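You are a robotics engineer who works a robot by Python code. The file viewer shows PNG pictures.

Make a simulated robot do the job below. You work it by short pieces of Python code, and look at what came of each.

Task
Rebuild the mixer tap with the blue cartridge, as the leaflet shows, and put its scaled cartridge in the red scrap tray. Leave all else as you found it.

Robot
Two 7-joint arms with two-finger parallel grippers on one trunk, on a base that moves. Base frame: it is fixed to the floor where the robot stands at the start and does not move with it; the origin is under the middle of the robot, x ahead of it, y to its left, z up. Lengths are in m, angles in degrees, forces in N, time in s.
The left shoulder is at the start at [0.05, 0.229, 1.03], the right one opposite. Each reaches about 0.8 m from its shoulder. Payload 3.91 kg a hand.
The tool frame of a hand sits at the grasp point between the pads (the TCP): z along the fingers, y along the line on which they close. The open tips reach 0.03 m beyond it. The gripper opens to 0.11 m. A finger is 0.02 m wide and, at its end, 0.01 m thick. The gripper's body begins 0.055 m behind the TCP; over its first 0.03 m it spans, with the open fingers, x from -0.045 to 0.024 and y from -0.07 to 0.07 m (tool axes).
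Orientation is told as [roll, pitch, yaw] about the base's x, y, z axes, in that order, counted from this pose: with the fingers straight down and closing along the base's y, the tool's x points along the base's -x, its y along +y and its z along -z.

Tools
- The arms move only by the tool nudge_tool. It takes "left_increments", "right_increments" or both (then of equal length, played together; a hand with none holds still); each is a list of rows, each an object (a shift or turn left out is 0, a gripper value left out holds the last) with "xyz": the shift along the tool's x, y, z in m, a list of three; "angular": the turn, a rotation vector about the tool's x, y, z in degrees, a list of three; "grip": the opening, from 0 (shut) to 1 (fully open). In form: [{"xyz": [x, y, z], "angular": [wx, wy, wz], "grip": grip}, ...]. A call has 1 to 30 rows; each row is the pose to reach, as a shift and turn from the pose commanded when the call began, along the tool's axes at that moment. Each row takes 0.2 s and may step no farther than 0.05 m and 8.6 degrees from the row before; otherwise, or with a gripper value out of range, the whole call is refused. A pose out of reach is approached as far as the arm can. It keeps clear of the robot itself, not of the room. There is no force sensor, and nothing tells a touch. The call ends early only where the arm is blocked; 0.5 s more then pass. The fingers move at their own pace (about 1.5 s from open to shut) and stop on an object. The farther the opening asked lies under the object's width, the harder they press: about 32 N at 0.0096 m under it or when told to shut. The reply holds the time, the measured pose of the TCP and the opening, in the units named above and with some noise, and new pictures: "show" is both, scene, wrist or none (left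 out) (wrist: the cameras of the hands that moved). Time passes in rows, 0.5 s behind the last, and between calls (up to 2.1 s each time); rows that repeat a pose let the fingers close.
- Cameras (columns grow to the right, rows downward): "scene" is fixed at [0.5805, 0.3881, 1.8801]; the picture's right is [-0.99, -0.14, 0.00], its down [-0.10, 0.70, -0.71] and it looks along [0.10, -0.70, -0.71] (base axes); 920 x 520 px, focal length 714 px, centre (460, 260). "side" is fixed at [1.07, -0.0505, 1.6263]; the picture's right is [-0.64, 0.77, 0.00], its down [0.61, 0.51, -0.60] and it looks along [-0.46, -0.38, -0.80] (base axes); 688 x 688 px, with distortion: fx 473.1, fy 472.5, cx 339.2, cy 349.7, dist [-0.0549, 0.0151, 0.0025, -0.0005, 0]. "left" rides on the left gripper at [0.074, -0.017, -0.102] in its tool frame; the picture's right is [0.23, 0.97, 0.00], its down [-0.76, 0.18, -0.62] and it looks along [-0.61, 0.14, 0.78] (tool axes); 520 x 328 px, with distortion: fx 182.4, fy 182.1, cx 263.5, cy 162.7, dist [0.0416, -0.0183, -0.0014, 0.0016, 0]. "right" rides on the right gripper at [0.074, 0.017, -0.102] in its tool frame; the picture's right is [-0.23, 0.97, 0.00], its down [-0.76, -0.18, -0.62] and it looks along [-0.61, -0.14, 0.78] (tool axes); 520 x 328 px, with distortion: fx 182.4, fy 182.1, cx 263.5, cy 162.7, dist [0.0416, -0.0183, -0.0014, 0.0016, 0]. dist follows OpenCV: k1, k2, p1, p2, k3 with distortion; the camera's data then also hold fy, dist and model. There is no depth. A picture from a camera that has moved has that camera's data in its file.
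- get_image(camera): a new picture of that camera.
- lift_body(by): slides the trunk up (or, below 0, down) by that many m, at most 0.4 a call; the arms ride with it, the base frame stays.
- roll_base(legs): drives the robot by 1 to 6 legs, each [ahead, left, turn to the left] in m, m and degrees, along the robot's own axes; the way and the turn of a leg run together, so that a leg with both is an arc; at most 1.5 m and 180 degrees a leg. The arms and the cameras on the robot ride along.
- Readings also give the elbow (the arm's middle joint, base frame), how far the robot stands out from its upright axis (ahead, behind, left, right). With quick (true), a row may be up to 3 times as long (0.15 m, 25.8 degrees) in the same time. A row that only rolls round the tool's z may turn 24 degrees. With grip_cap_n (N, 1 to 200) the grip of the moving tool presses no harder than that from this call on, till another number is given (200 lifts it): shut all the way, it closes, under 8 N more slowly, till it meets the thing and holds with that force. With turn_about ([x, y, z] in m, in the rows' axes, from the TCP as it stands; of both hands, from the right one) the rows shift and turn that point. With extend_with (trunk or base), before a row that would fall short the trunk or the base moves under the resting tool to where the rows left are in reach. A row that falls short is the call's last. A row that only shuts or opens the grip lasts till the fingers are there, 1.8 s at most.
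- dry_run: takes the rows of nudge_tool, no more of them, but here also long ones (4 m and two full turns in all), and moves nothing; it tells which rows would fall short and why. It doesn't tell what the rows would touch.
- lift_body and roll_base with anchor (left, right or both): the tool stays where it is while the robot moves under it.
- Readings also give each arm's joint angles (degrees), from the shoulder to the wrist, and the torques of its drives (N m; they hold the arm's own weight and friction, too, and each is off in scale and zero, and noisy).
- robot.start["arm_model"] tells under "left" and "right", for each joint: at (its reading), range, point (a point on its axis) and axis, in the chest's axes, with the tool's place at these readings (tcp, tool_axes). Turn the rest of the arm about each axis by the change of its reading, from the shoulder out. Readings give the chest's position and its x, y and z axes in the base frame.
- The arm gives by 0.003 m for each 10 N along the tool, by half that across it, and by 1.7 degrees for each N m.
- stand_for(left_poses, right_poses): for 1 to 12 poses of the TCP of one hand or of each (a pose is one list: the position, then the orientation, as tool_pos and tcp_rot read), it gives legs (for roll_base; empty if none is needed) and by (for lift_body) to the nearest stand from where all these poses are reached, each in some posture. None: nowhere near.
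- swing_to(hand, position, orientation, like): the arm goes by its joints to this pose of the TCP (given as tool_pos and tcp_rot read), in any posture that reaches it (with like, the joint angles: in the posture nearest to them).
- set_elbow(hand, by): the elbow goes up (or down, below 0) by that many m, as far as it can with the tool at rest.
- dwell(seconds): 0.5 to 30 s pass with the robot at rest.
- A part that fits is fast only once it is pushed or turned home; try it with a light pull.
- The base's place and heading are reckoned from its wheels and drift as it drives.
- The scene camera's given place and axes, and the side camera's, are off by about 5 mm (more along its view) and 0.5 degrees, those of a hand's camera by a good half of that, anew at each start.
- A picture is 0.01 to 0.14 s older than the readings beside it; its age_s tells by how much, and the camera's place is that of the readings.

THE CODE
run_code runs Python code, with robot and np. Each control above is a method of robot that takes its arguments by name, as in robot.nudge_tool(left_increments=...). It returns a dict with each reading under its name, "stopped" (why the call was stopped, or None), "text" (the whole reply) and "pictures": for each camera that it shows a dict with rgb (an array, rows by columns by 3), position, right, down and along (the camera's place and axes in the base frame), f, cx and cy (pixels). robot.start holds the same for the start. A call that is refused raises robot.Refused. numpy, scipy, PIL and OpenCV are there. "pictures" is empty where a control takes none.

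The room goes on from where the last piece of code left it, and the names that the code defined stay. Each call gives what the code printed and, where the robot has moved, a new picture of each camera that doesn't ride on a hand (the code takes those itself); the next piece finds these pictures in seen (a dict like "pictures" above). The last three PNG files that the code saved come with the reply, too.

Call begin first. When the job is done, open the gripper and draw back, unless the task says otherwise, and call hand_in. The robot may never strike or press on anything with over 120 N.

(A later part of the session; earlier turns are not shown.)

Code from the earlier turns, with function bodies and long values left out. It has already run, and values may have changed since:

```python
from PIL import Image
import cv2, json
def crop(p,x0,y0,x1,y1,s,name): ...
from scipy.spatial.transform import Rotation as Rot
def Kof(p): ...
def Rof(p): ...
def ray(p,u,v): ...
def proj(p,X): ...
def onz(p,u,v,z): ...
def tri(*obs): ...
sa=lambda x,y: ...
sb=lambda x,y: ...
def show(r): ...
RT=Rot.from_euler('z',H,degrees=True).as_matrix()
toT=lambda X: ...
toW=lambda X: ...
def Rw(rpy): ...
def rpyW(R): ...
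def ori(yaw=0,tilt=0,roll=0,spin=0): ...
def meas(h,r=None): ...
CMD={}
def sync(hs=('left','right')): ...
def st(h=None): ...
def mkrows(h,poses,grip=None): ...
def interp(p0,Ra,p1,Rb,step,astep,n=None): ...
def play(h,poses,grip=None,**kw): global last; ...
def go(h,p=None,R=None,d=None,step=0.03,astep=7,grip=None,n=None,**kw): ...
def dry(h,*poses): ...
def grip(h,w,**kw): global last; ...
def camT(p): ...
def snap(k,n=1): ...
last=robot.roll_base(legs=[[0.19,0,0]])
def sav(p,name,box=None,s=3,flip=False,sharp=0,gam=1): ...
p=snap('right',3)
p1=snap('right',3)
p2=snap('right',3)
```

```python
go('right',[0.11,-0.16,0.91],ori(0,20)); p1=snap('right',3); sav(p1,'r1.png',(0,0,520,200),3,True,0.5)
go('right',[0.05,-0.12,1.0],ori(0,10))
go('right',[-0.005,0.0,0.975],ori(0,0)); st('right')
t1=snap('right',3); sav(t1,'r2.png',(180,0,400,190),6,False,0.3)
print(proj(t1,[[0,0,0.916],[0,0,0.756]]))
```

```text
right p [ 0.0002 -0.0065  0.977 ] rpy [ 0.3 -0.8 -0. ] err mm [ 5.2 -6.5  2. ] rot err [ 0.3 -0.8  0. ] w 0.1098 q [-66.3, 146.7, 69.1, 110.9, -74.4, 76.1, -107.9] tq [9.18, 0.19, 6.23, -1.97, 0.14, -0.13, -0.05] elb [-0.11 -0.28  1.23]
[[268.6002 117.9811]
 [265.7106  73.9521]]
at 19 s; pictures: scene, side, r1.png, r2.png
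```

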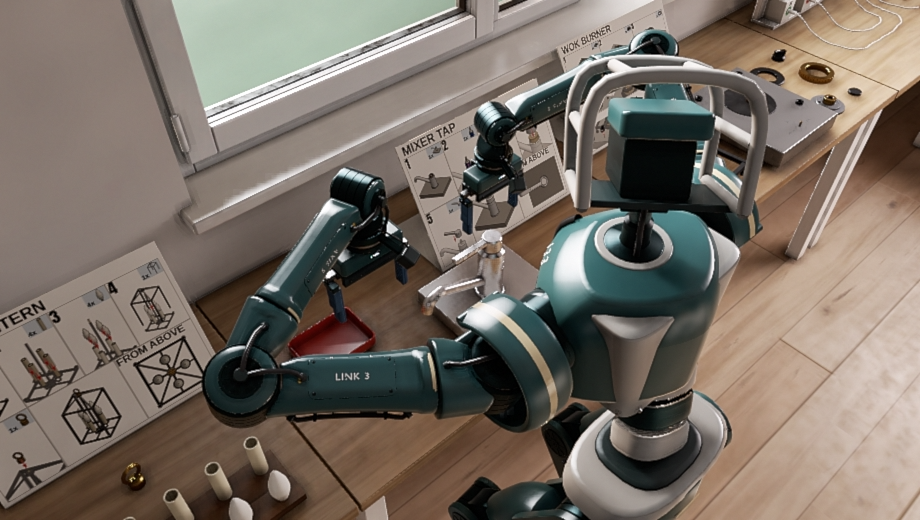

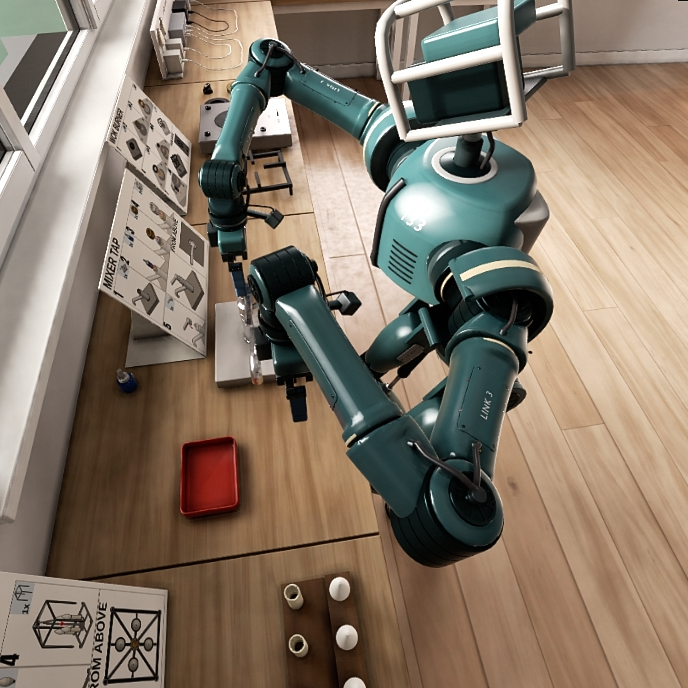

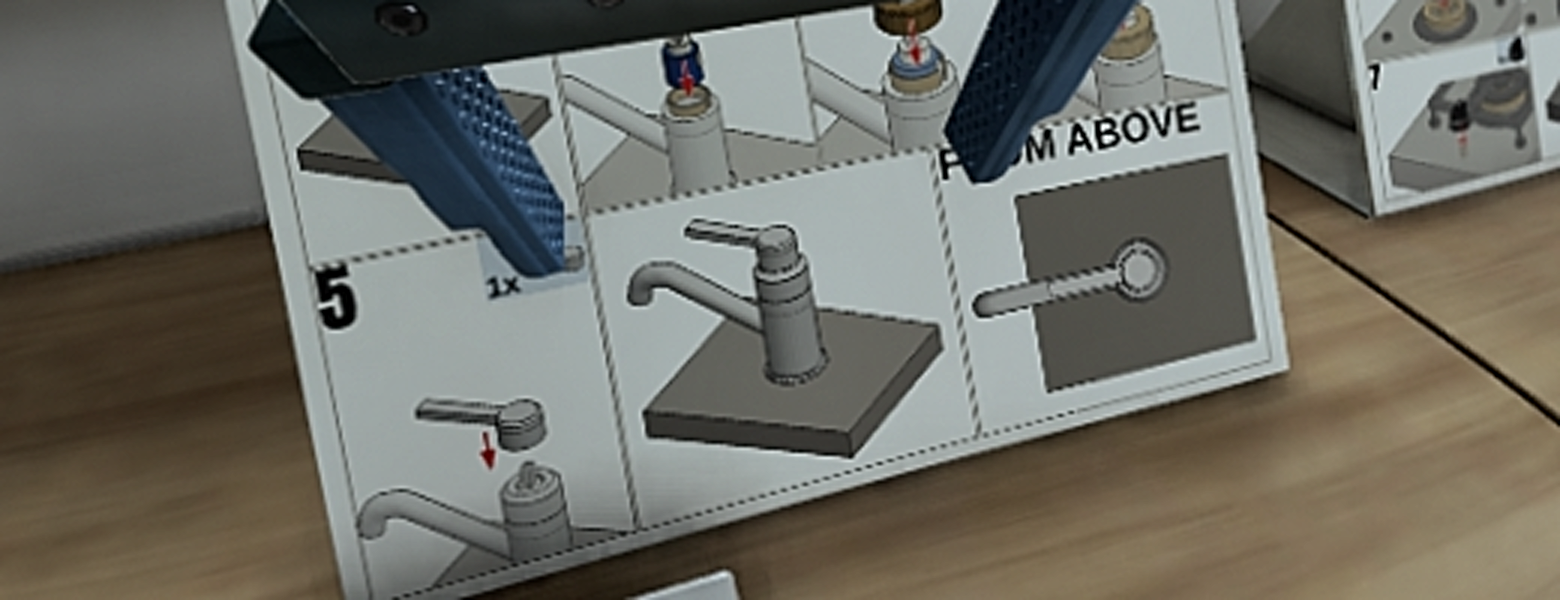

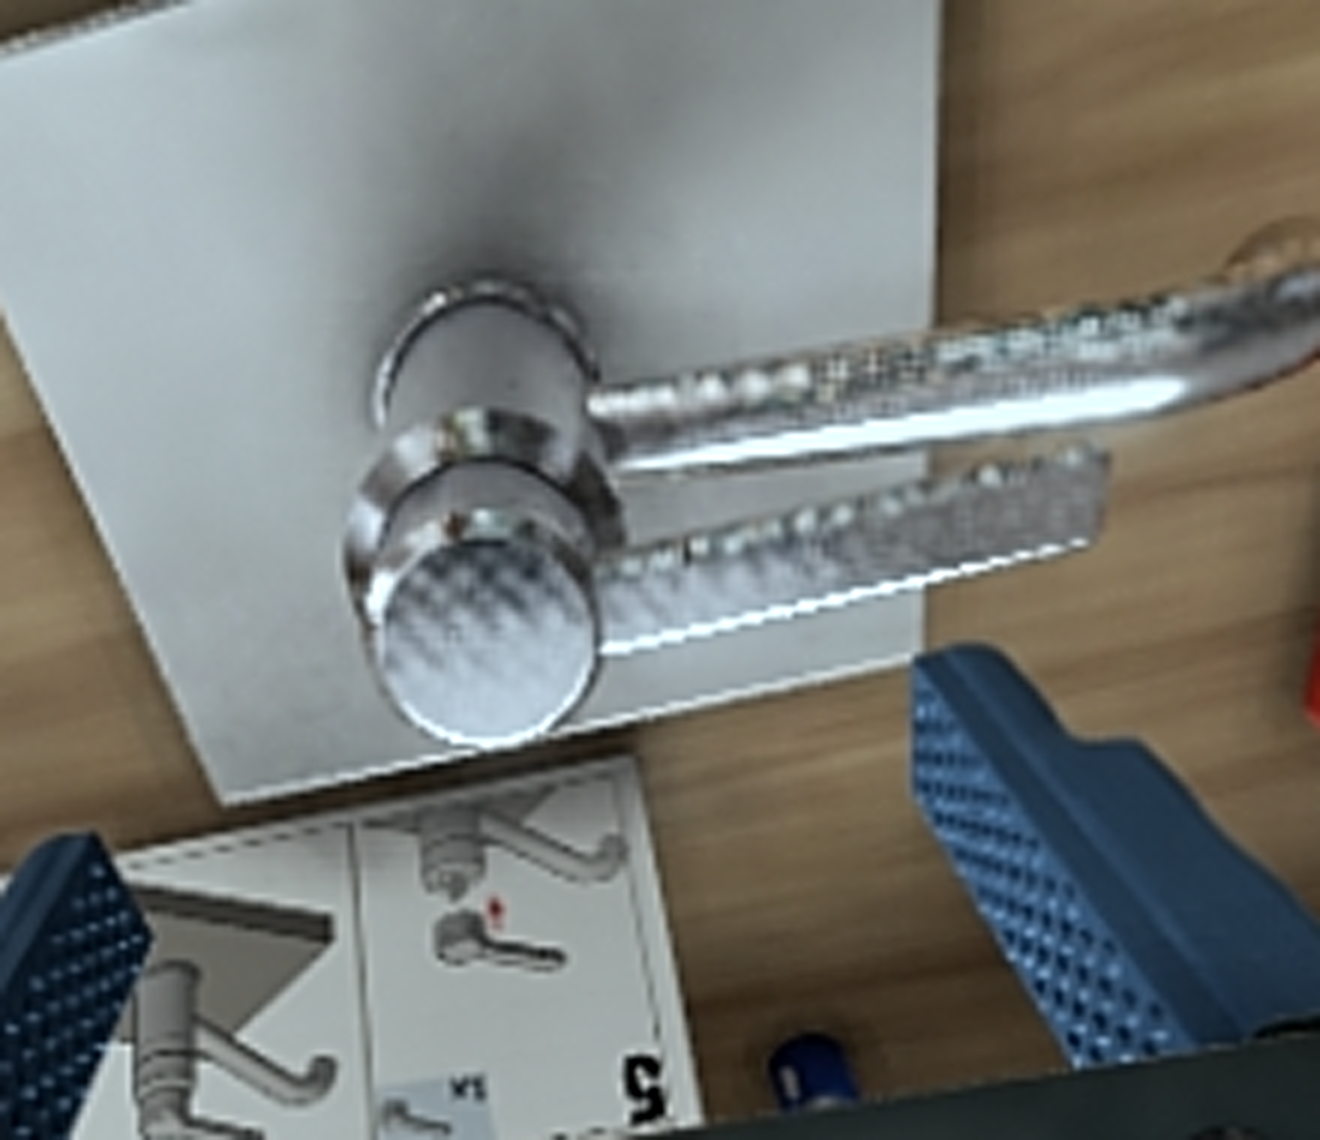

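```python
AM=robot.start['arm_model']
from scipy.optimize import least_squares
def fk(h,q,chest=None,allp=False):
    m=AM[h]; R=np.eye(3); t=np.zeros(3); pts=[]
    for i in range(7):
        ax=np.array(m['axis'][i]); ax=ax/np.linalg.norm(ax); pt=np.array(m['point'][i])
        pts.append(R@pt+t)
        Ri=Rot.from_rotvec(ax*np.radians(q[i]-m['at'][i])).as_matrix()
        t=R@(pt-Ri@pt)+t; R=R@Ri
    p=R@np.array(m['tcp'])+t; Rt=R@np.array(m['tool_axes']).T
    C=RT.T@np.array(last['chest axes']).T; c=toT(last['chest position']) if chest is None else np.array(chest)
    if allp: return C@p+c, C@Rt, [C@x+c for x in pts]
    return C@p+c, C@Rt
def ik(h,p,R,q0,chest=None,wm=0.002):
    rg=np.array(AM[h]['range']); mid=rg.mean(1); half=(rg[:,1]-rg[:,0])/2
    def f(q):
        pp,RR=fk(h,q,chest); return np.r_[(pp-p)*10,Rot.from_matrix(R.T@RR).as_rotvec()*2,wm*((q-mid)/half)**3*5]
    s=least_squares(f,np.clip(q0,rg[:,0]+.1,rg[:,1]-.1),bounds=(rg[:,0],rg[:,1]))
    pp,RR,pts=fk(h,s.x,chest,True)
    return s.x.round(0),round(float(np.linalg.norm(pp-p)),4),pts[3].round(2)
print(fk('right',last['right_joint angles'])[0],meas('right')[0])
for yaw in [-90,0,90,180]:
  for z in [0.88,0.98]:
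    print(yaw,z,ik('right',np.array([0,0,z]),ori(yaw),[80,20,-80,90,-70,80,-108+(-yaw)]))
print(ik('right',np.array([-0.1,-0.3,1.05]),ori(0),[80,40,-80,90,-70,80,-108]))
```

```text
[-0.0009 -0.0074  0.9766] [ 0.0002 -0.0065  0.977 ]
-90 0.88 (array([  91.,   33., -102.,  109.,  -93.,   79.,  -14.]), 0.0, array([-0.09, -0.28,  1.13]))
-90 0.98 (array([ 107.,   33., -103.,  109.,  -77.,   83.,  -16.]), 0.0, array([-0.1 , -0.28,  1.2 ]))
0 0.88 (array([  91.,   33., -102.,  109.,  -93.,   79., -104.]), 0.0, array([-0.09, -0.28,  1.13]))
0 0.98 (array([ 107.,   33., -102.,  109.,  -78.,   83., -106.]), 0.0, array([-0.1 , -0.28,  1.2 ]))
90 0.88 (array([ 121.,   17., -139.,  118.,  -90.,   45., -172.]), 0.0183, array([-0.09, -0.2 ,  1.27]))
90 0.98 (array([  98.,   32.,  -92.,  118.,  -90.,   92., -172.]), 0.0297, array([-0.09, -0.27,  1.17]))
180 0.88 (array([ 154.,  -23., -147.,  136., -145.,    9., -172.]), 0.1097, array([-0.22,  0.  ,  1.37]))
180 0.98 (array([ 170.,  -23., -147.,  129., -164.,  -19., -156.]), 0.1046, array([-0.3,  0. ,  1.4]))
(array([  18.,  112.,   -9.,  122.,  -67.,   88., -154.]), 0.0, array([-0.38, -0.42,  1.24]))
at 19 s; pictures: none, as the robot has not moved
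```

```python
sync(['right']); go('right',[-0.02,-0.05,1.04],ori()); go('right',[-0.08,-0.2,1.04],ori()); st('right')
def swing(h,p,R,like=None):
    global last
    kw={} if like is None else {'like':[float(x) for x in like]}
    last=robot.swing_to(hand=h,position=[float(x) for x in toW(p)],orientation=[float(x) for x in rpyW(RT@R)],**kw)
    CMD[h]=(np.array(p,float),R); st(h)
qa=np.array(last['right_joint angles']); qb=np.array([107,60,-85,127,-72,100,-110.])
pb,Rb=fk('right',qb); print(pb,rpyW(Rb))
for t in np.linspace(0,1,7):
    pp,RR,pts=fk('right',qa+(qb-qa)*t,allp=True); print(pp,pts[3],rpyW(RR).round(0))
```

```text
right p [-0.0819 -0.2005  1.0384] rpy [0.2 0.2 0.2] err mm [-1.9 -0.5 -1.6] rot err [0.2 0.2 0.2] w 0.1098 q [-41.3, 106.0, 57.7, 127.5, -70.9, 94.5, -129.5] tq [4.94, 7.21, 5.76, -2.75, -0.02, 0.11, 0.01] elb [-0.29 -0.42  1.2 ]
[-0.072  -0.1165  1.0509] [ 0.0373 -0.9644 -0.9614]
[-0.0831 -0.2     1.0379] [-0.2863 -0.4196  1.198 ] [0. 0. 0.]
[-0.095  -0.2345  1.0379] [-0.3295 -0.4314  1.1775] [  4.  -0. -11.]
[-0.0996 -0.236   1.0281] [-0.343  -0.4363  1.1384] [ 10.   1. -17.]
[-0.0931 -0.2089  1.0207] [-0.3221 -0.4334  1.1034] [ 16.   3. -16.]
[-0.0828 -0.1672  1.0238] [-0.2768 -0.4231  1.0935] [ 17.   4. -10.]
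[-0.0762 -0.1304  1.0352] [-0.2274 -0.4063  1.12  ] [12.  2. -4.]
[-0.072  -0.1165  1.0509] [-0.1973 -0.3846  1.1805] [ 0. -1. -1.]
at 22 s; pictures: scene, side
```

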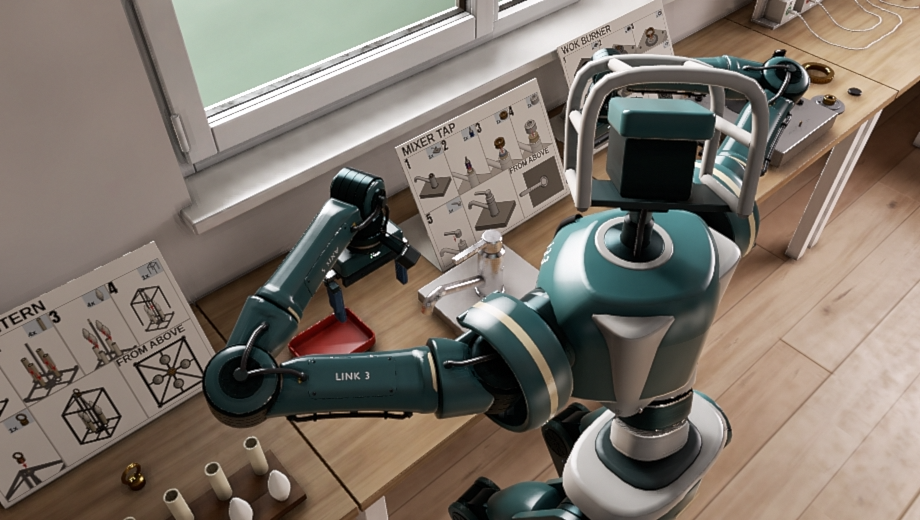

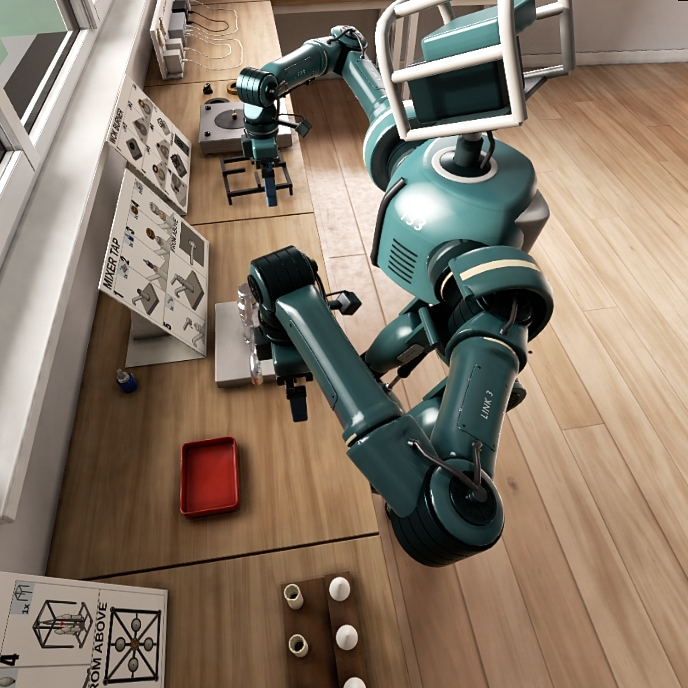

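```python
swing('right',[-0.072,-0.1165,1.05],ori(),like=qb)
def settle(h,t=0.5):
    global last
    last=robot.dwell(seconds=t)
def snapH(h,n=3):
    p=snap(h,n); 
    p['tp'],p['tR']=meas(h); p['cmd']=CMD[h]; return p
VS=[]
go('right',[0,-0.005,0.985],ori())
for yaw in [0,-60,-120,-180,-240]:
    go('right',[0,-0.005,0.975],ori(yaw),astep=15 if yaw else 7); settle('right'); st('right'); VS.append(snapH('right'))
def mosaic(ps,name,box,s,cols=3,gam=1):
    ims=[]
    for i,p in enumerate(ps):
        b=box[i] if isinstance(box,list) else box
        a=p['rgb'][b[1]:b[3],b[0]:b[2]]
        if gam!=1: a=(255*(a/255.)**gam).astype(np.uint8)
        ims.append(cv2.resize(a,None,fx=s,fy=s,interpolation=cv2.INTER_CUBIC))
    while len(ims)%cols: ims.append(np.zeros_like(ims[0]))
    Image.fromarray(np.vstack([np.hstack(ims[i:i+cols]) for i in range(0,len(ims),cols)])).save(name)
mosaic(VS,'m.png',(140,0,400,180),2.5,2)
```

```text
right p [-0.0724 -0.1156  1.0498] rpy [-0.1 -0.1 -0. ] err mm [-0.4  0.9 -0.2] rot err [-0.1 -0.1 -0. ] w 0.1098 q [-67.6, 121.0, 92.2, 124.9, -68.1, 100.7, -111.7] tq [6.31, 1.91, 5.87, -2.71, 0.07, -0.01, -0.02] elb [-0.2  -0.38  1.18]
right p [ 0.0003 -0.0061  0.9761] rpy [ 0.   0.  -0.1] err mm [ 0.3 -1.1  1.1] rot err [ 0.   0.  -0.1] w 0.1098 q [-65.5, 146.9, 71.6, 109.4, -72.1, 79.4, -108.7] tq [9.01, 0.13, 6.8, -2.6, 0.01, -0.01, 0.04] elb [-0.11 -0.28  1.21]
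right p [ 0.0004 -0.0058  0.9764] rpy [ -0.1  -0.1 -59.8] err mm [ 0.4 -0.8  1.4] rot err [-0.1  0.   0.2] w 0.1098 q [-66.3, 146.8, 72.4, 109.2, -72.5, 80.1, -48.7] tq [8.65, 0.93, 6.97, -2.29, -0.01, -0.04, -0.02] elb [-0.11 -0.28  1.21]
right p [-0.0001 -0.0062  0.9746] rpy [  -0.1   -0.1 -119.9] err mm [-0.1 -1.2 -0.4] rot err [-0.   0.1  0.1] w 0.1098 q [-66.3, 146.7, 72.4, 109.3, -72.4, 80.0, 11.5] tq [8.81, 1.05, 7.02, -2.47, -0.03, -0.04, -0.02] elb [-0.11 -0.28  1.21]
right p [-0.0001 -0.0061  0.9745] rpy [  -0.2   -0.1 -179.9] err mm [-0.1 -1.1 -0.5] rot err [0.2 0.1 0.1] w 0.1098 q [-66.1, 146.7, 72.3, 109.3, -72.3, 79.8, 71.4] tq [8.68, 1.13, 7.05, -2.4, -0.03, 0.0, -0.02] elb [-0.11 -0.28  1.21]
right p [-0.0002 -0.006   0.9745] rpy [ -0.3  -0.  120.1] err mm [-0.2 -1.  -0.5] rot err [ 0.2 -0.3  0.1] w 0.1098 q [-66.2, 146.6, 72.5, 109.5, -72.6, 79.9, 131.6] tq [8.51, 0.68, 6.72, -2.39, -0.02, -0.01, -0.05] elb [-0.11 -0.28  1.21]
at 37 s; pictures: scene, side, m.png
```

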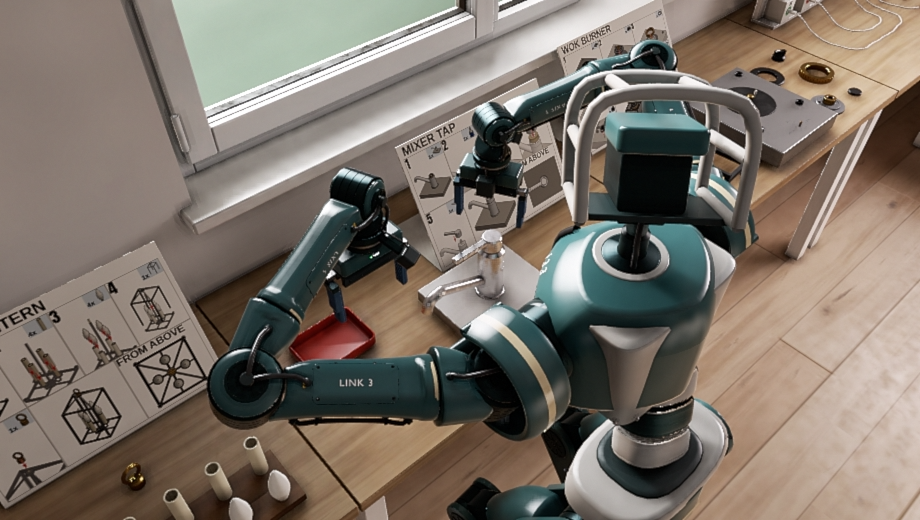

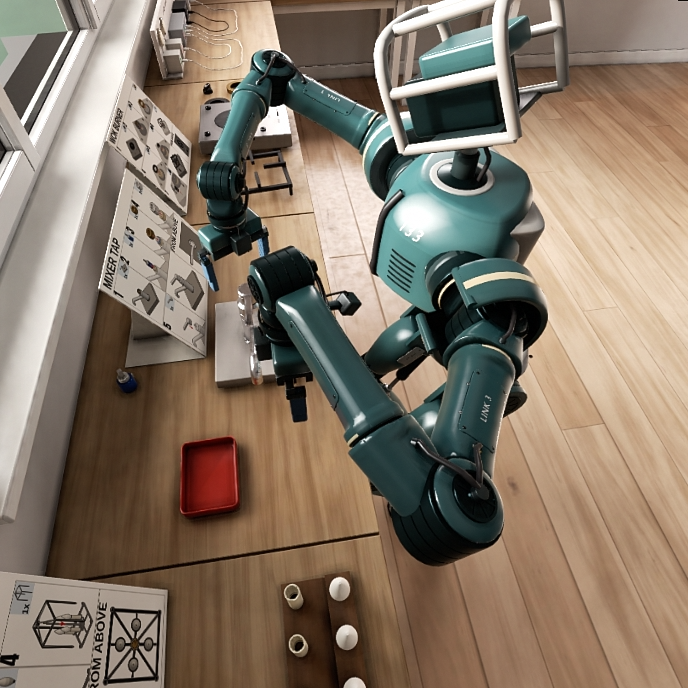

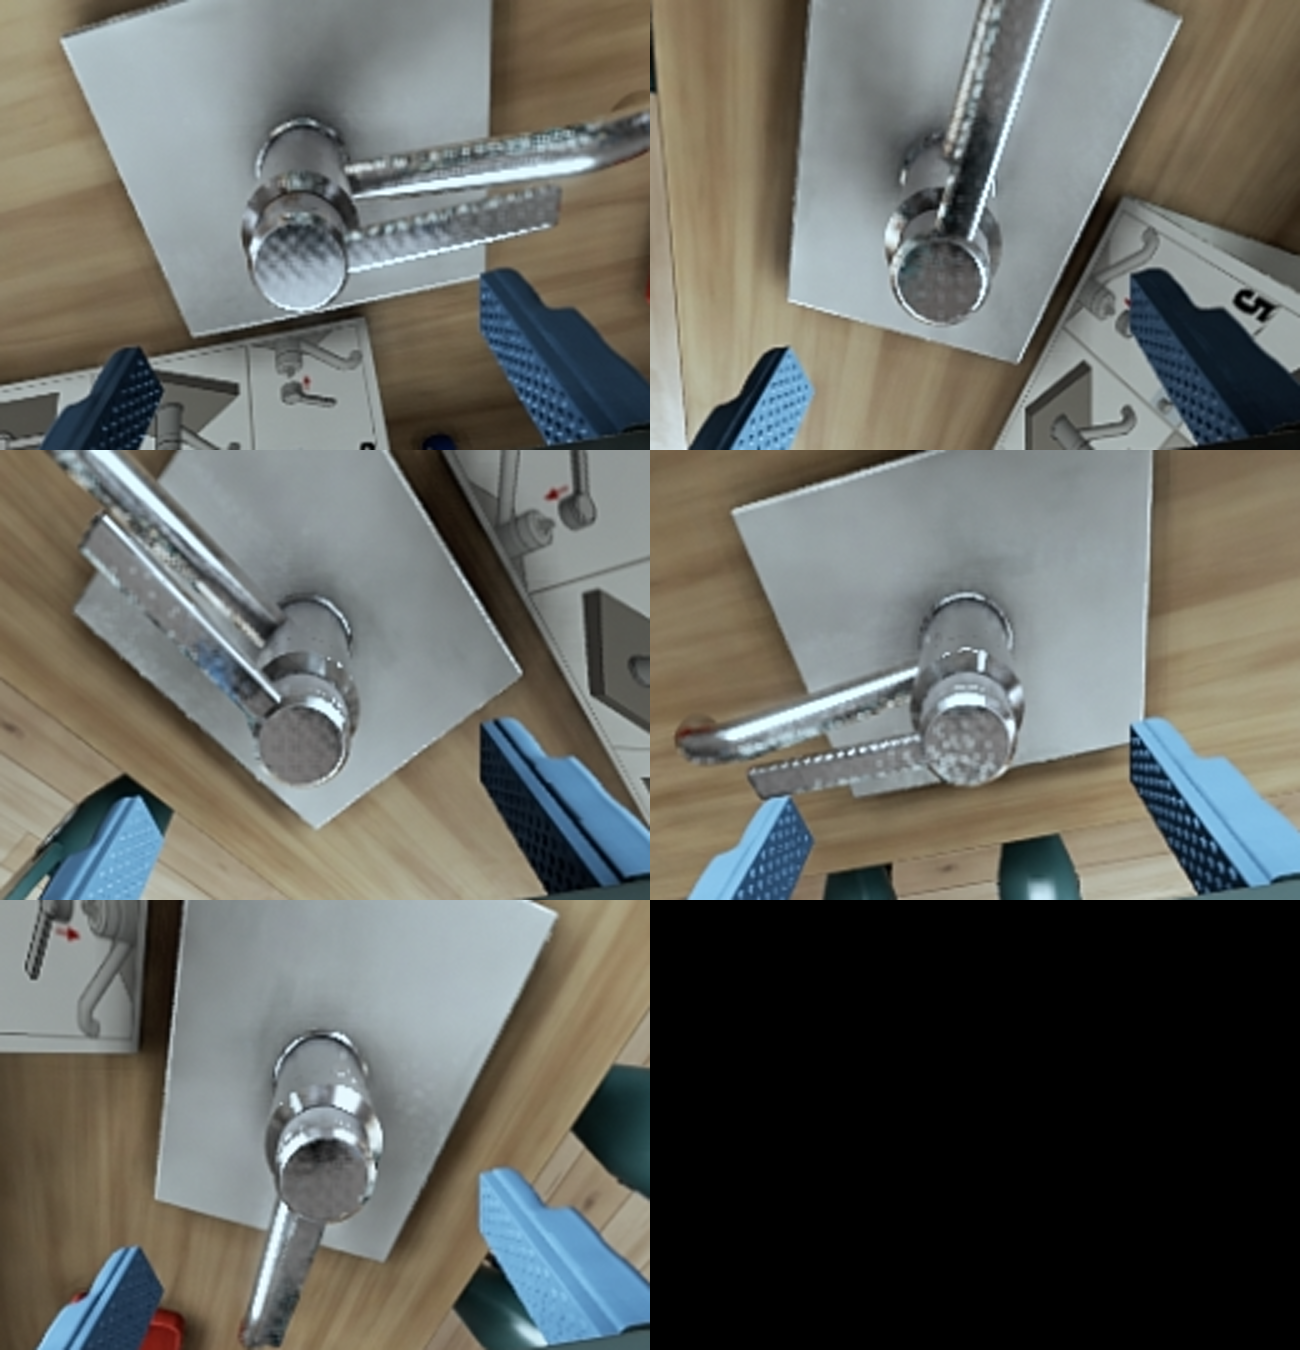

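```python
print(last['chest position'],last['chest axes'])
from scipy.ndimage import map_coordinates, gaussian_filter
# nominal mount from the data
def mount(p):
    return p['tR'].T@(p['position']-p['tp']), Rof(p)@p['tR']
for p in VS: print(mount(p)[0], mount(p)[1].ravel())
cs={0:{'fr':(62,38),'br':(193,336)},1:{'fr':(789-650,300),'br':(1019-650,362),'bl':(1181-650,19)},2:{'fl':(74,610-450),'fr':(317,828-450),'br':(522,674-450)},3:{'bl':(732-650,511-450),'fl':(854-650,796-450)},4:{'fl':(386,1261-900),'bl':(155,1198-900),'fr':(558,914-900)}}
for i in cs:
    for k,(x,y) in cs[i].items():
        print(i,k,onz(VS[i],140+(x+.5)/2.5-.5,(y+.5)/2.5-.5,0.756))
```

```text
[0.4163, -0.2959, 1.1085] [[0.7558, -0.6548, 0.0], [0.6548, 0.7558, 0.0], [0.0, 0.0, 1.0]]
[ 0.075   0.017  -0.1012] [-0.2264  0.974   0.0004 -0.7608 -0.1766 -0.6245 -0.6082 -0.1417  0.781 ]
[ 0.0738  0.0181 -0.1013] [-0.2269  0.9739 -0.0005 -0.7623 -0.178  -0.6223 -0.6061 -0.1408  0.7828]
[ 0.0742  0.0165 -0.103 ] [-0.2283  0.9736  0.0014 -0.7633 -0.1781 -0.6209 -0.6043 -0.1428  0.7839]
[ 0.0731  0.0158 -0.1031] [-0.2282  0.9736  0.0027 -0.7636 -0.1773 -0.6209 -0.604  -0.1438  0.7839]
[ 0.0714  0.0166 -0.1031] [-0.2286  0.9735 -0.0026 -0.7608 -0.1803 -0.6235 -0.6074 -0.1406  0.7819]
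0 fr [-0.1038 -0.1199  0.756 ]
0 br [ 0.0829 -0.1217  0.756 ]
1 fr [-0.0995 -0.1167  0.756 ]
1 br [ 0.0873 -0.117   0.756 ]
1 bl [0.0885 0.1074 0.756 ]
2 fl [-0.0968  0.1077  0.756 ]
2 fr [-0.0971 -0.1169  0.756 ]
2 br [ 0.0886 -0.1182  0.756 ]
3 bl [0.0919 0.1053 0.756 ]
3 fl [-0.0943  0.1068  0.756 ]
4 fl [-0.0995  0.1037  0.756 ]
4 bl [0.0892 0.1027 0.756 ]
4 fr [-0.1006 -0.1214  0.756 ]
at 37 s; pictures: none, as the robot has not moved
```

```python
go('right',[0,-0.02,1.03],ori(-120),astep=20); go('right',R=ori(0),astep=20); go('right',[-0.06,-0.3,1.04]); st('right')
print(last['chest position'])
sol=ik('right',np.array([0.0,-0.12,1.06]),ori(),[107,40,-85,110,-72,100,-110.]); print(sol)
try: swing('right',[0.0,-0.12,1.06],ori(),like=sol[0])
except robot.Refused as e: print(e)
```

```text
Traceback (most recent call last):
  File "code13", line 2, in <module>
    go('right',[0,-0.02,1.03],ori(-120),astep=20); go('right',R=ori(0),astep=20); go('right',[-0.06,-0.3,1.04]); st('right')
    ~~^^^^^^^^^^^^^^^^^^^^^^^^^^^^^^^^^^^^^^^^^^^
  File "code4", line 50, in go
    return play(h,interp(p0,Ra,p1,Ra if R is None else R,step,astep,n),grip,**kw)
  File "code4", line 41, in play
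    last=robot.nudge_tool(**{h+'_increments':mkrows(h,ch,grip)},**kw)
Refused: row 1 steps farther than a row can; nothing moved
at 37 s; pictures: scene, side
```

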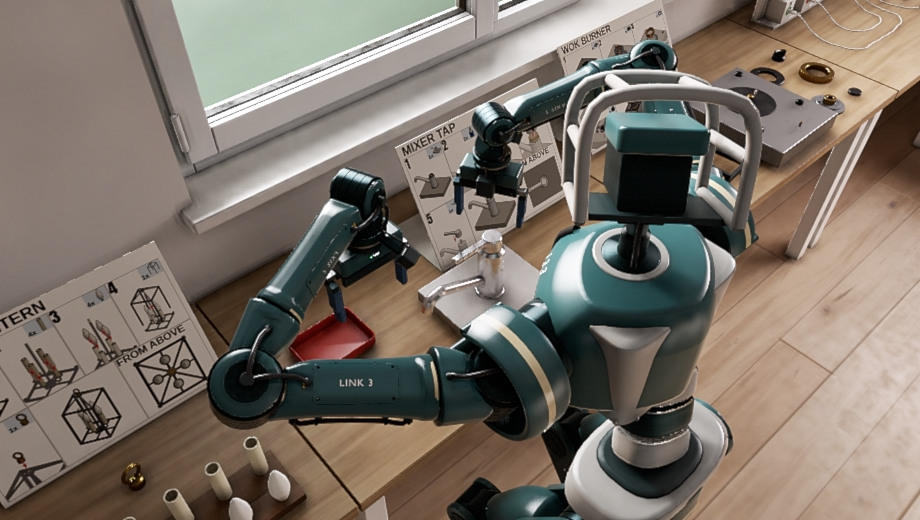

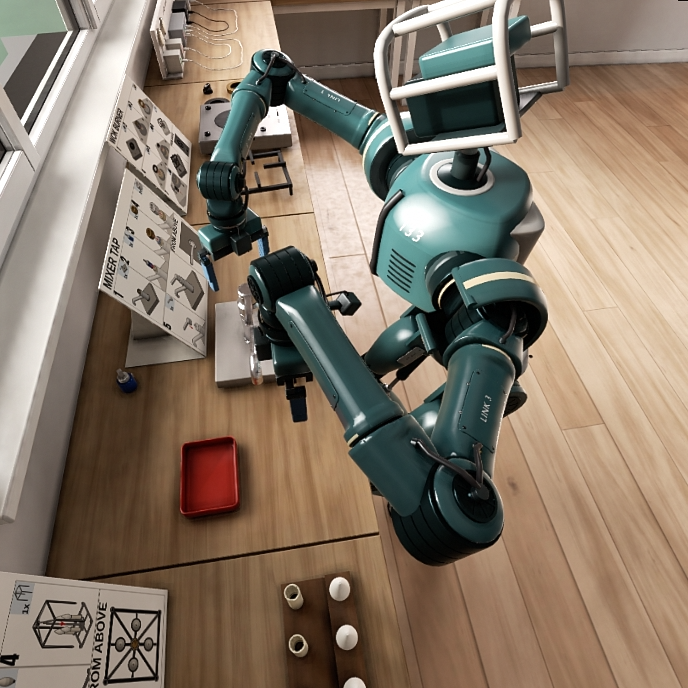

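```python
go('right',[0,-0.02,1.03]); go('right',R=ori(-120),astep=20); go('right',R=ori(0),astep=20); go('right',[-0.06,-0.3,1.04]); st('right')
print(last['chest position'])
sol=ik('right',np.array([0.0,-0.12,1.06]),ori(),[107,40,-85,110,-72,100,-110.]); print(sol)
try: swing('right',[0.0,-0.12,1.06],ori(),like=sol[0])
except robot.Refused as e: print(e)
```

```text
right p [-0.058  -0.3007  1.0402] rpy [0.1 0.  0.1] err mm [ 2.  -0.7  0.2] rot err [0.1 0.  0.1] w 0.1098 q [-36.1, 97.4, 55.4, 113.5, -76.5, 104.7, -149.3] tq [4.3, 9.76, 6.35, -1.43, -0.12, -0.1, 0.08] elb [-0.32 -0.43  1.15]
[0.4142, -0.2944, 1.1103]
(array([ 120.,   52., -102.,  109.,  -68.,   96., -124.]), 0.0, array([-0.18, -0.36,  1.21]))
right p [ 0.001  -0.1197  1.0594] rpy [-0.1 -0.1 -0. ] err mm [ 1.   0.3 -0.6] rot err [-0.1 -0.1 -0. ] w 0.1098 q [-37.7, 135.5, 49.9, 108.9, -56.8, 81.1, -131.2] tq [7.43, 4.23, 5.74, -3.93, -0.1, -0.11, 0.09] elb [-0.21 -0.33  1.28]
at 49 s; pictures: scene, side
```

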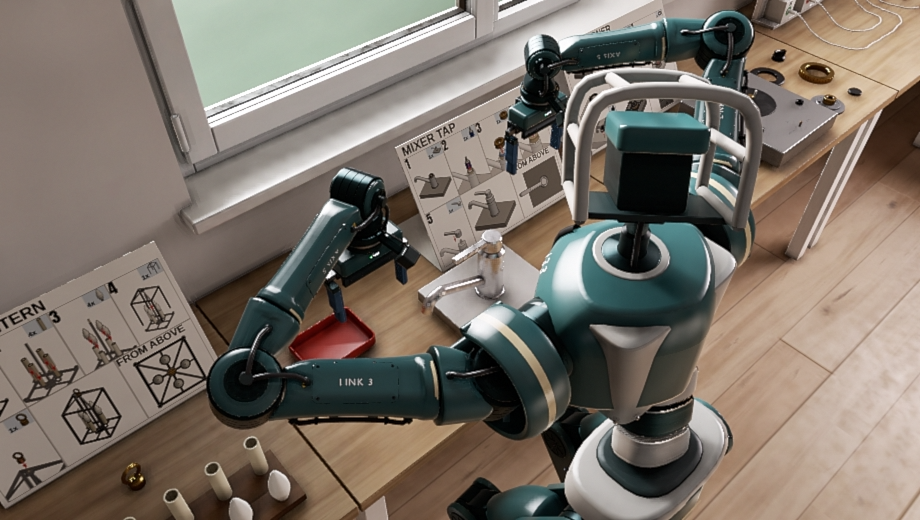

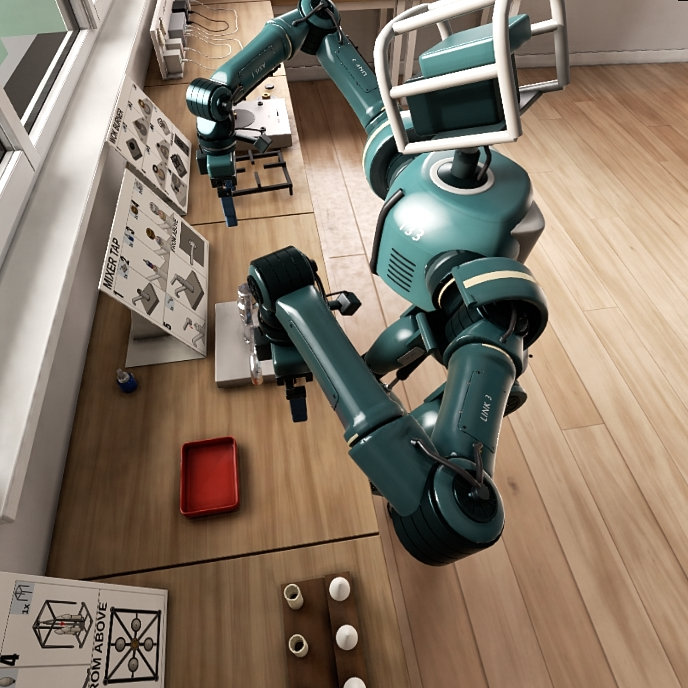

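```python
go('right',[-0.10,-0.36,1.0]); st('right')
last=robot.set_elbow(hand='right',by=-0.25); st('right'); print(last['text'][:200])
```

```text
right p [-0.0994 -0.3597  0.9995] rpy [ 0.2 -0.2  0.1] err mm [ 0.6  0.3 -0.5] rot err [ 0.2 -0.2  0.1] w 0.1098 q [-21.0, 79.8, 44.9, 115.5, -88.7, 115.1, -160.0] tq [3.02, 12.63, 5.93, 0.31, -0.05, -0.1, 0.09] elb [-0.36 -0.43  1.06]
right p [-0.0991 -0.3595  0.9997] rpy [ 0.1 -0.1  0.1] err mm [ 0.9  0.5 -0.3] rot err [ 0.1 -0.1  0.1] w 0.1098 q [-21.1, 80.0, 44.9, 115.5, -88.6, 115.1, -159.9] tq [2.98, 12.72, 6.37, -0.04, 0.02, 0.0, 0.05] elb [-0.36 -0.44  1.06]
time: 52.0
left_tool_pos: [0.8129, -0.3393, 1.0592]
left_tcp_rot: [-0.1, 0.0, -40.8]
left_width: 0.1096
left_joint angles: [113.8, 60.9, -85.9, 125.5, -65.6, 103.1, -112.1]
left_joint torques: [8.88,
at 52 s; pictures: scene, side
```

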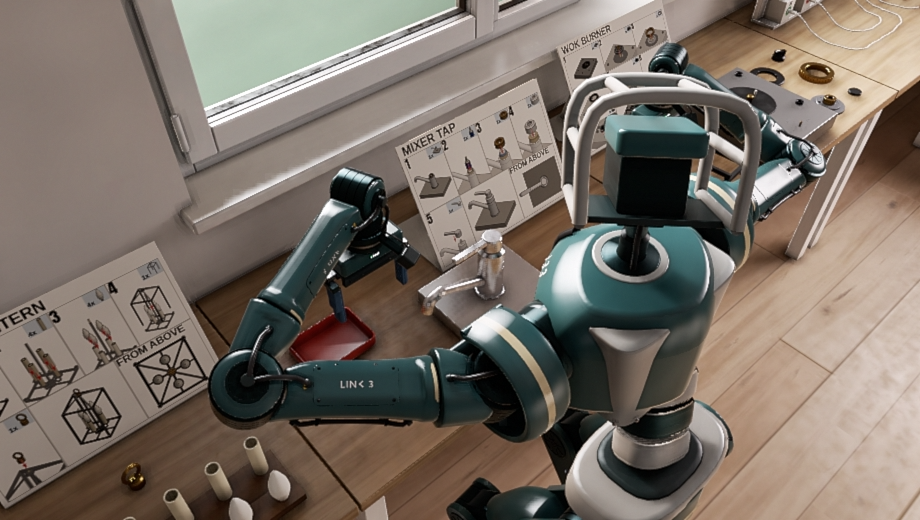

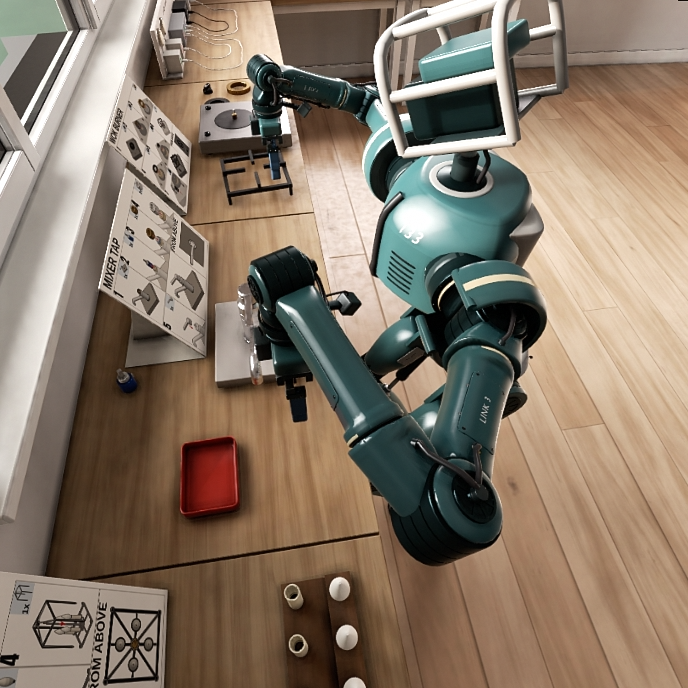

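```python
go('right',[-0.10,-0.33,0.86]); st('right')
last=robot.set_elbow(hand='right',by=-0.1); st('right')
go('right',[-0.05,-0.2,0.86],step=0.015); st('right')
```

```text
right p [-0.0985 -0.3307  0.8594] rpy [-0.2 -0.1  0.1] err mm [ 1.5 -0.7 -0.6] rot err [-0.2 -0.1  0.1] w 0.1098 q [-28.3, 73.1, 27.1, 120.9, -104.0, 95.6, -157.8] tq [2.62, 10.21, 6.93, 2.04, -0.03, 0.12, -0.05] elb [-0.38 -0.43  1.02]
right p [-0.0986 -0.3303  0.8596] rpy [ 0.2 -0.2  0.1] err mm [ 1.4 -0.3 -0.4] rot err [ 0.2 -0.2  0.1] w 0.1098 q [-9.6, 55.1, 22.2, 120.9, -116.5, 114.6, -165.0] tq [3.09, 11.62, 5.19, 2.87, -0.1, 0.0, 0.07] elb [-0.37 -0.39  0.93]
right p [-0.0488 -0.1998  0.8597] rpy [-0.1 -0.2  0.1] err mm [ 1.2  0.2 -0.3] rot err [-0.1 -0.2  0.1] w 0.1098 q [32.9, 63.1, -34.0, 123.4, -108.2, 103.7, -133.8] tq [5.27, 7.78, 6.44, 2.11, 0.06, -0.12, -0.06] elb [-0.27 -0.4   0.98]
at 57 s; pictures: scene, side
```

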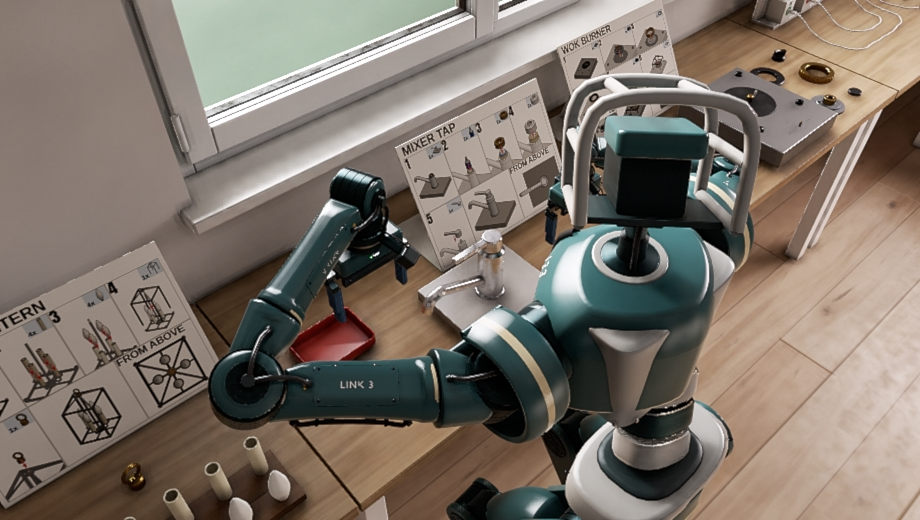

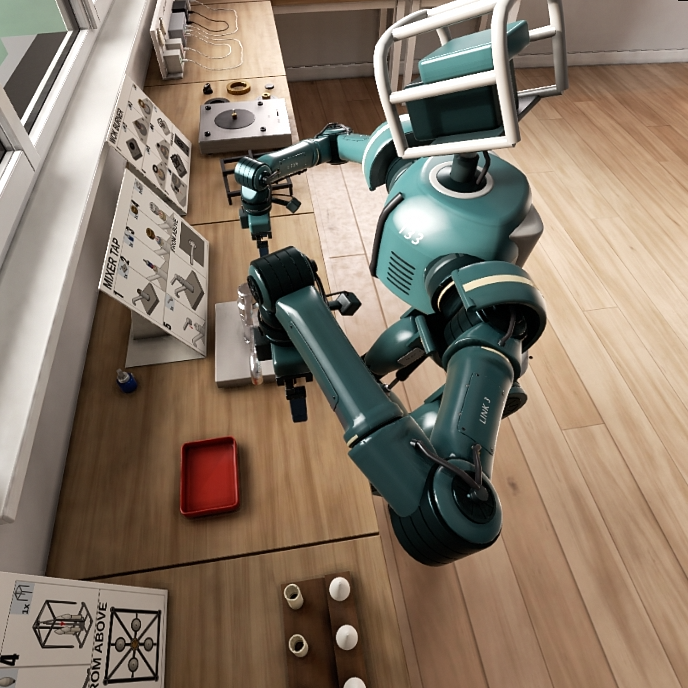

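```python
go('right',[0.04,-0.16,0.90],step=0.02); go('right',[0.03,-0.13,0.99],step=0.02); go('right',[-0.005,-0.007,0.99]); st('right')
def snapH(h,n=3):
    global last
    ps=[];tp=[];tr=[]
    for i in range(n):
        r=robot.get_image(camera=h); ps.append(r['pictures'][h])
        if h+'_tool_pos' in r: a,b=meas(h,r); tp.append(a); tr.append(b)
    p=camT(ps[-1]); p['rgb']=np.mean([q['rgb'] for q in ps],0).round().astype(np.uint8)
    p['position']=toT(np.mean([q['position'] for q in ps],0))
    for kk in ['right','down','along']: p[kk]=np.mean([q[kk] for q in ps],0)@RT
    if tp: p['tp']=np.mean(tp,0); p['tR']=Rot.from_matrix(tr).mean().as_matrix()
    else: p['tp'],p['tR']=meas(h)
    p['cmd']=CMD[h]; p['n']=len(tp); p['hand']=h; return p
VS=[]
for yaw in [0,-60,-120,-180,-240]:
    go('right',R=ori(yaw),astep=15); settle('right'); VS.append(snapH('right',5)); print(VS[-1]['tp'],rpyW(VS[-1]['tR']).round(2),VS[-1]['n'],mount(VS[-1])[0])
st('right')
```

```text
right p [-0.0044 -0.007   0.9906] rpy [-0.2 -0.1  0.1] err mm [0.6 0.  0.6] rot err [-0.2 -0.1  0.1] w 0.1098 q [92.7, 34.8, -78.9, 110.0, -83.7, 101.2, -104.0] tq [8.73, 0.48, 7.27, -1.1, 0.07, -0.12, -0.02] elb [-0.1  -0.29  1.12]
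[-0.0043 -0.0073  0.9906] [ 0.1 -0.1  0.2] 0 [ 0.0749  0.0178 -0.1013]
[-0.0038 -0.0072  0.9906] [ -0.1  -0.2 -59.9] 0 [ 0.075   0.0151 -0.1019]
[-0.0039 -0.007   0.9902] [  -0.2   -0.1 -119.9] 0 [ 0.0733  0.0162 -0.1021]
[-0.0042 -0.0068  0.9904] [   0.2   -0.  -179.7] 0 [ 0.0723  0.0169 -0.1016]
[-0.0056 -0.0056  0.99  ] [  0.2   0.1 119.8] 0 [ 0.0735  0.0174 -0.1024]
right p [-0.0056 -0.0056  0.99  ] rpy [  0.2   0.1 119.8] err mm [-0.6  1.4 -0. ] rot err [-0.2  0.1 -0.2] w 0.1098 q [101.6, 35.4, -89.1, 109.7, -78.5, 94.1, 135.0] tq [8.63, -0.26, 7.09, -1.6, -0.03, 0.05, -0.05] elb [-0.1  -0.29  1.15]
at 69 s; pictures: scene, side
```

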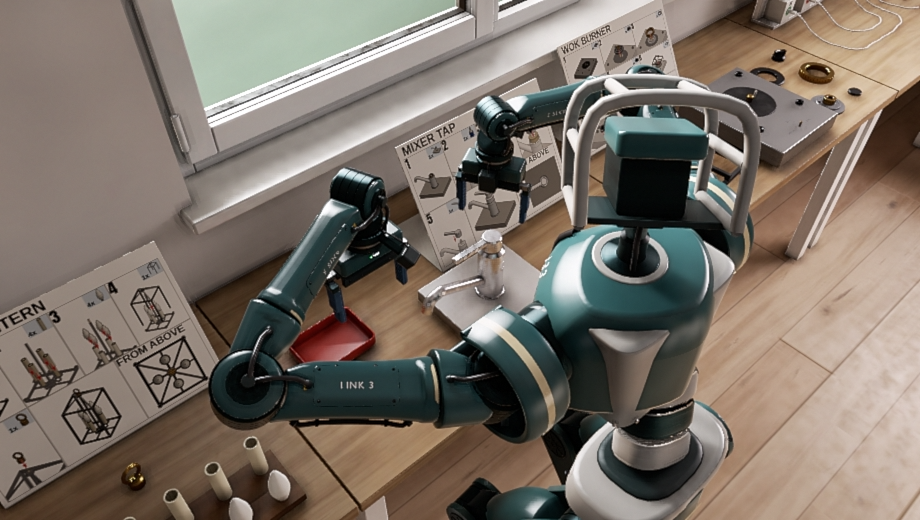

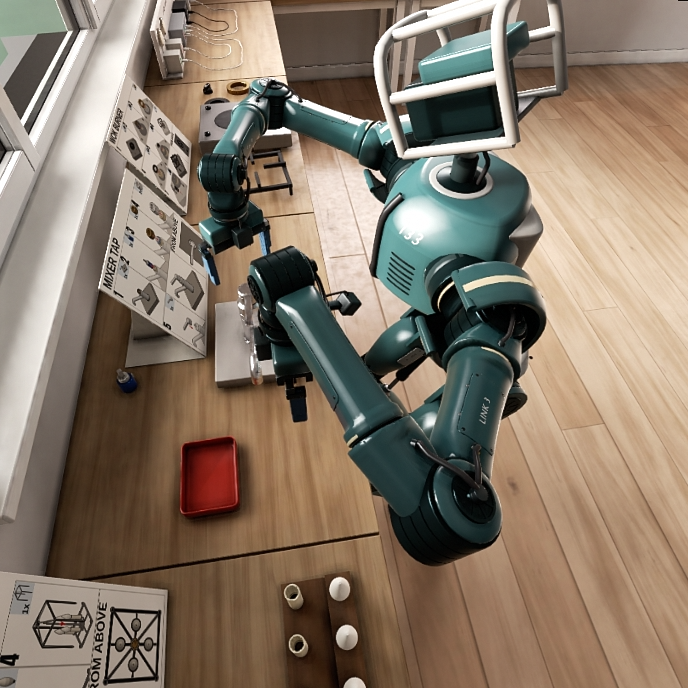

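```python
go('right',R=ori(-180),astep=20)
for p,R in [([-0.02,-0.007,0.99],ori(0,25,0,-180)),([0.0,-0.0,0.99],ori(0,-20,0,-180)),([0.0,0.0,0.99],ori(0,0,0,-90)),([0.0,0.0,0.99],ori(0,0,25,-90)),([0.0,0.0,0.99],ori(0,0,-20,-90)),([-0.0,-0.007,0.99],ori(0,25,0,0)),([0.0,-0.007,0.99],ori(0,-20,0,0)),([-0.03,-0.007,1.06],ori())]:
    go('right',p,R); settle('right'); VS.append(snapH('right',5))
st('right')
mosaic(VS,'m.png',(100,0,440,200),1.4,3)
```

```text
right p [-0.0293 -0.0076  1.061 ] rpy [0.2 0.1 0.1] err mm [ 0.7 -0.6  1. ] rot err [0.2 0.1 0.1] w 0.1098 q [113.7, 35.8, -89.4, 109.8, -66.7, 96.6, -104.4] tq [7.91, -1.2, 6.69, -2.98, 0.04, -0.01, 0.02] elb [-0.12 -0.29  1.21]
at 89 s; pictures: scene, side, m.png
```

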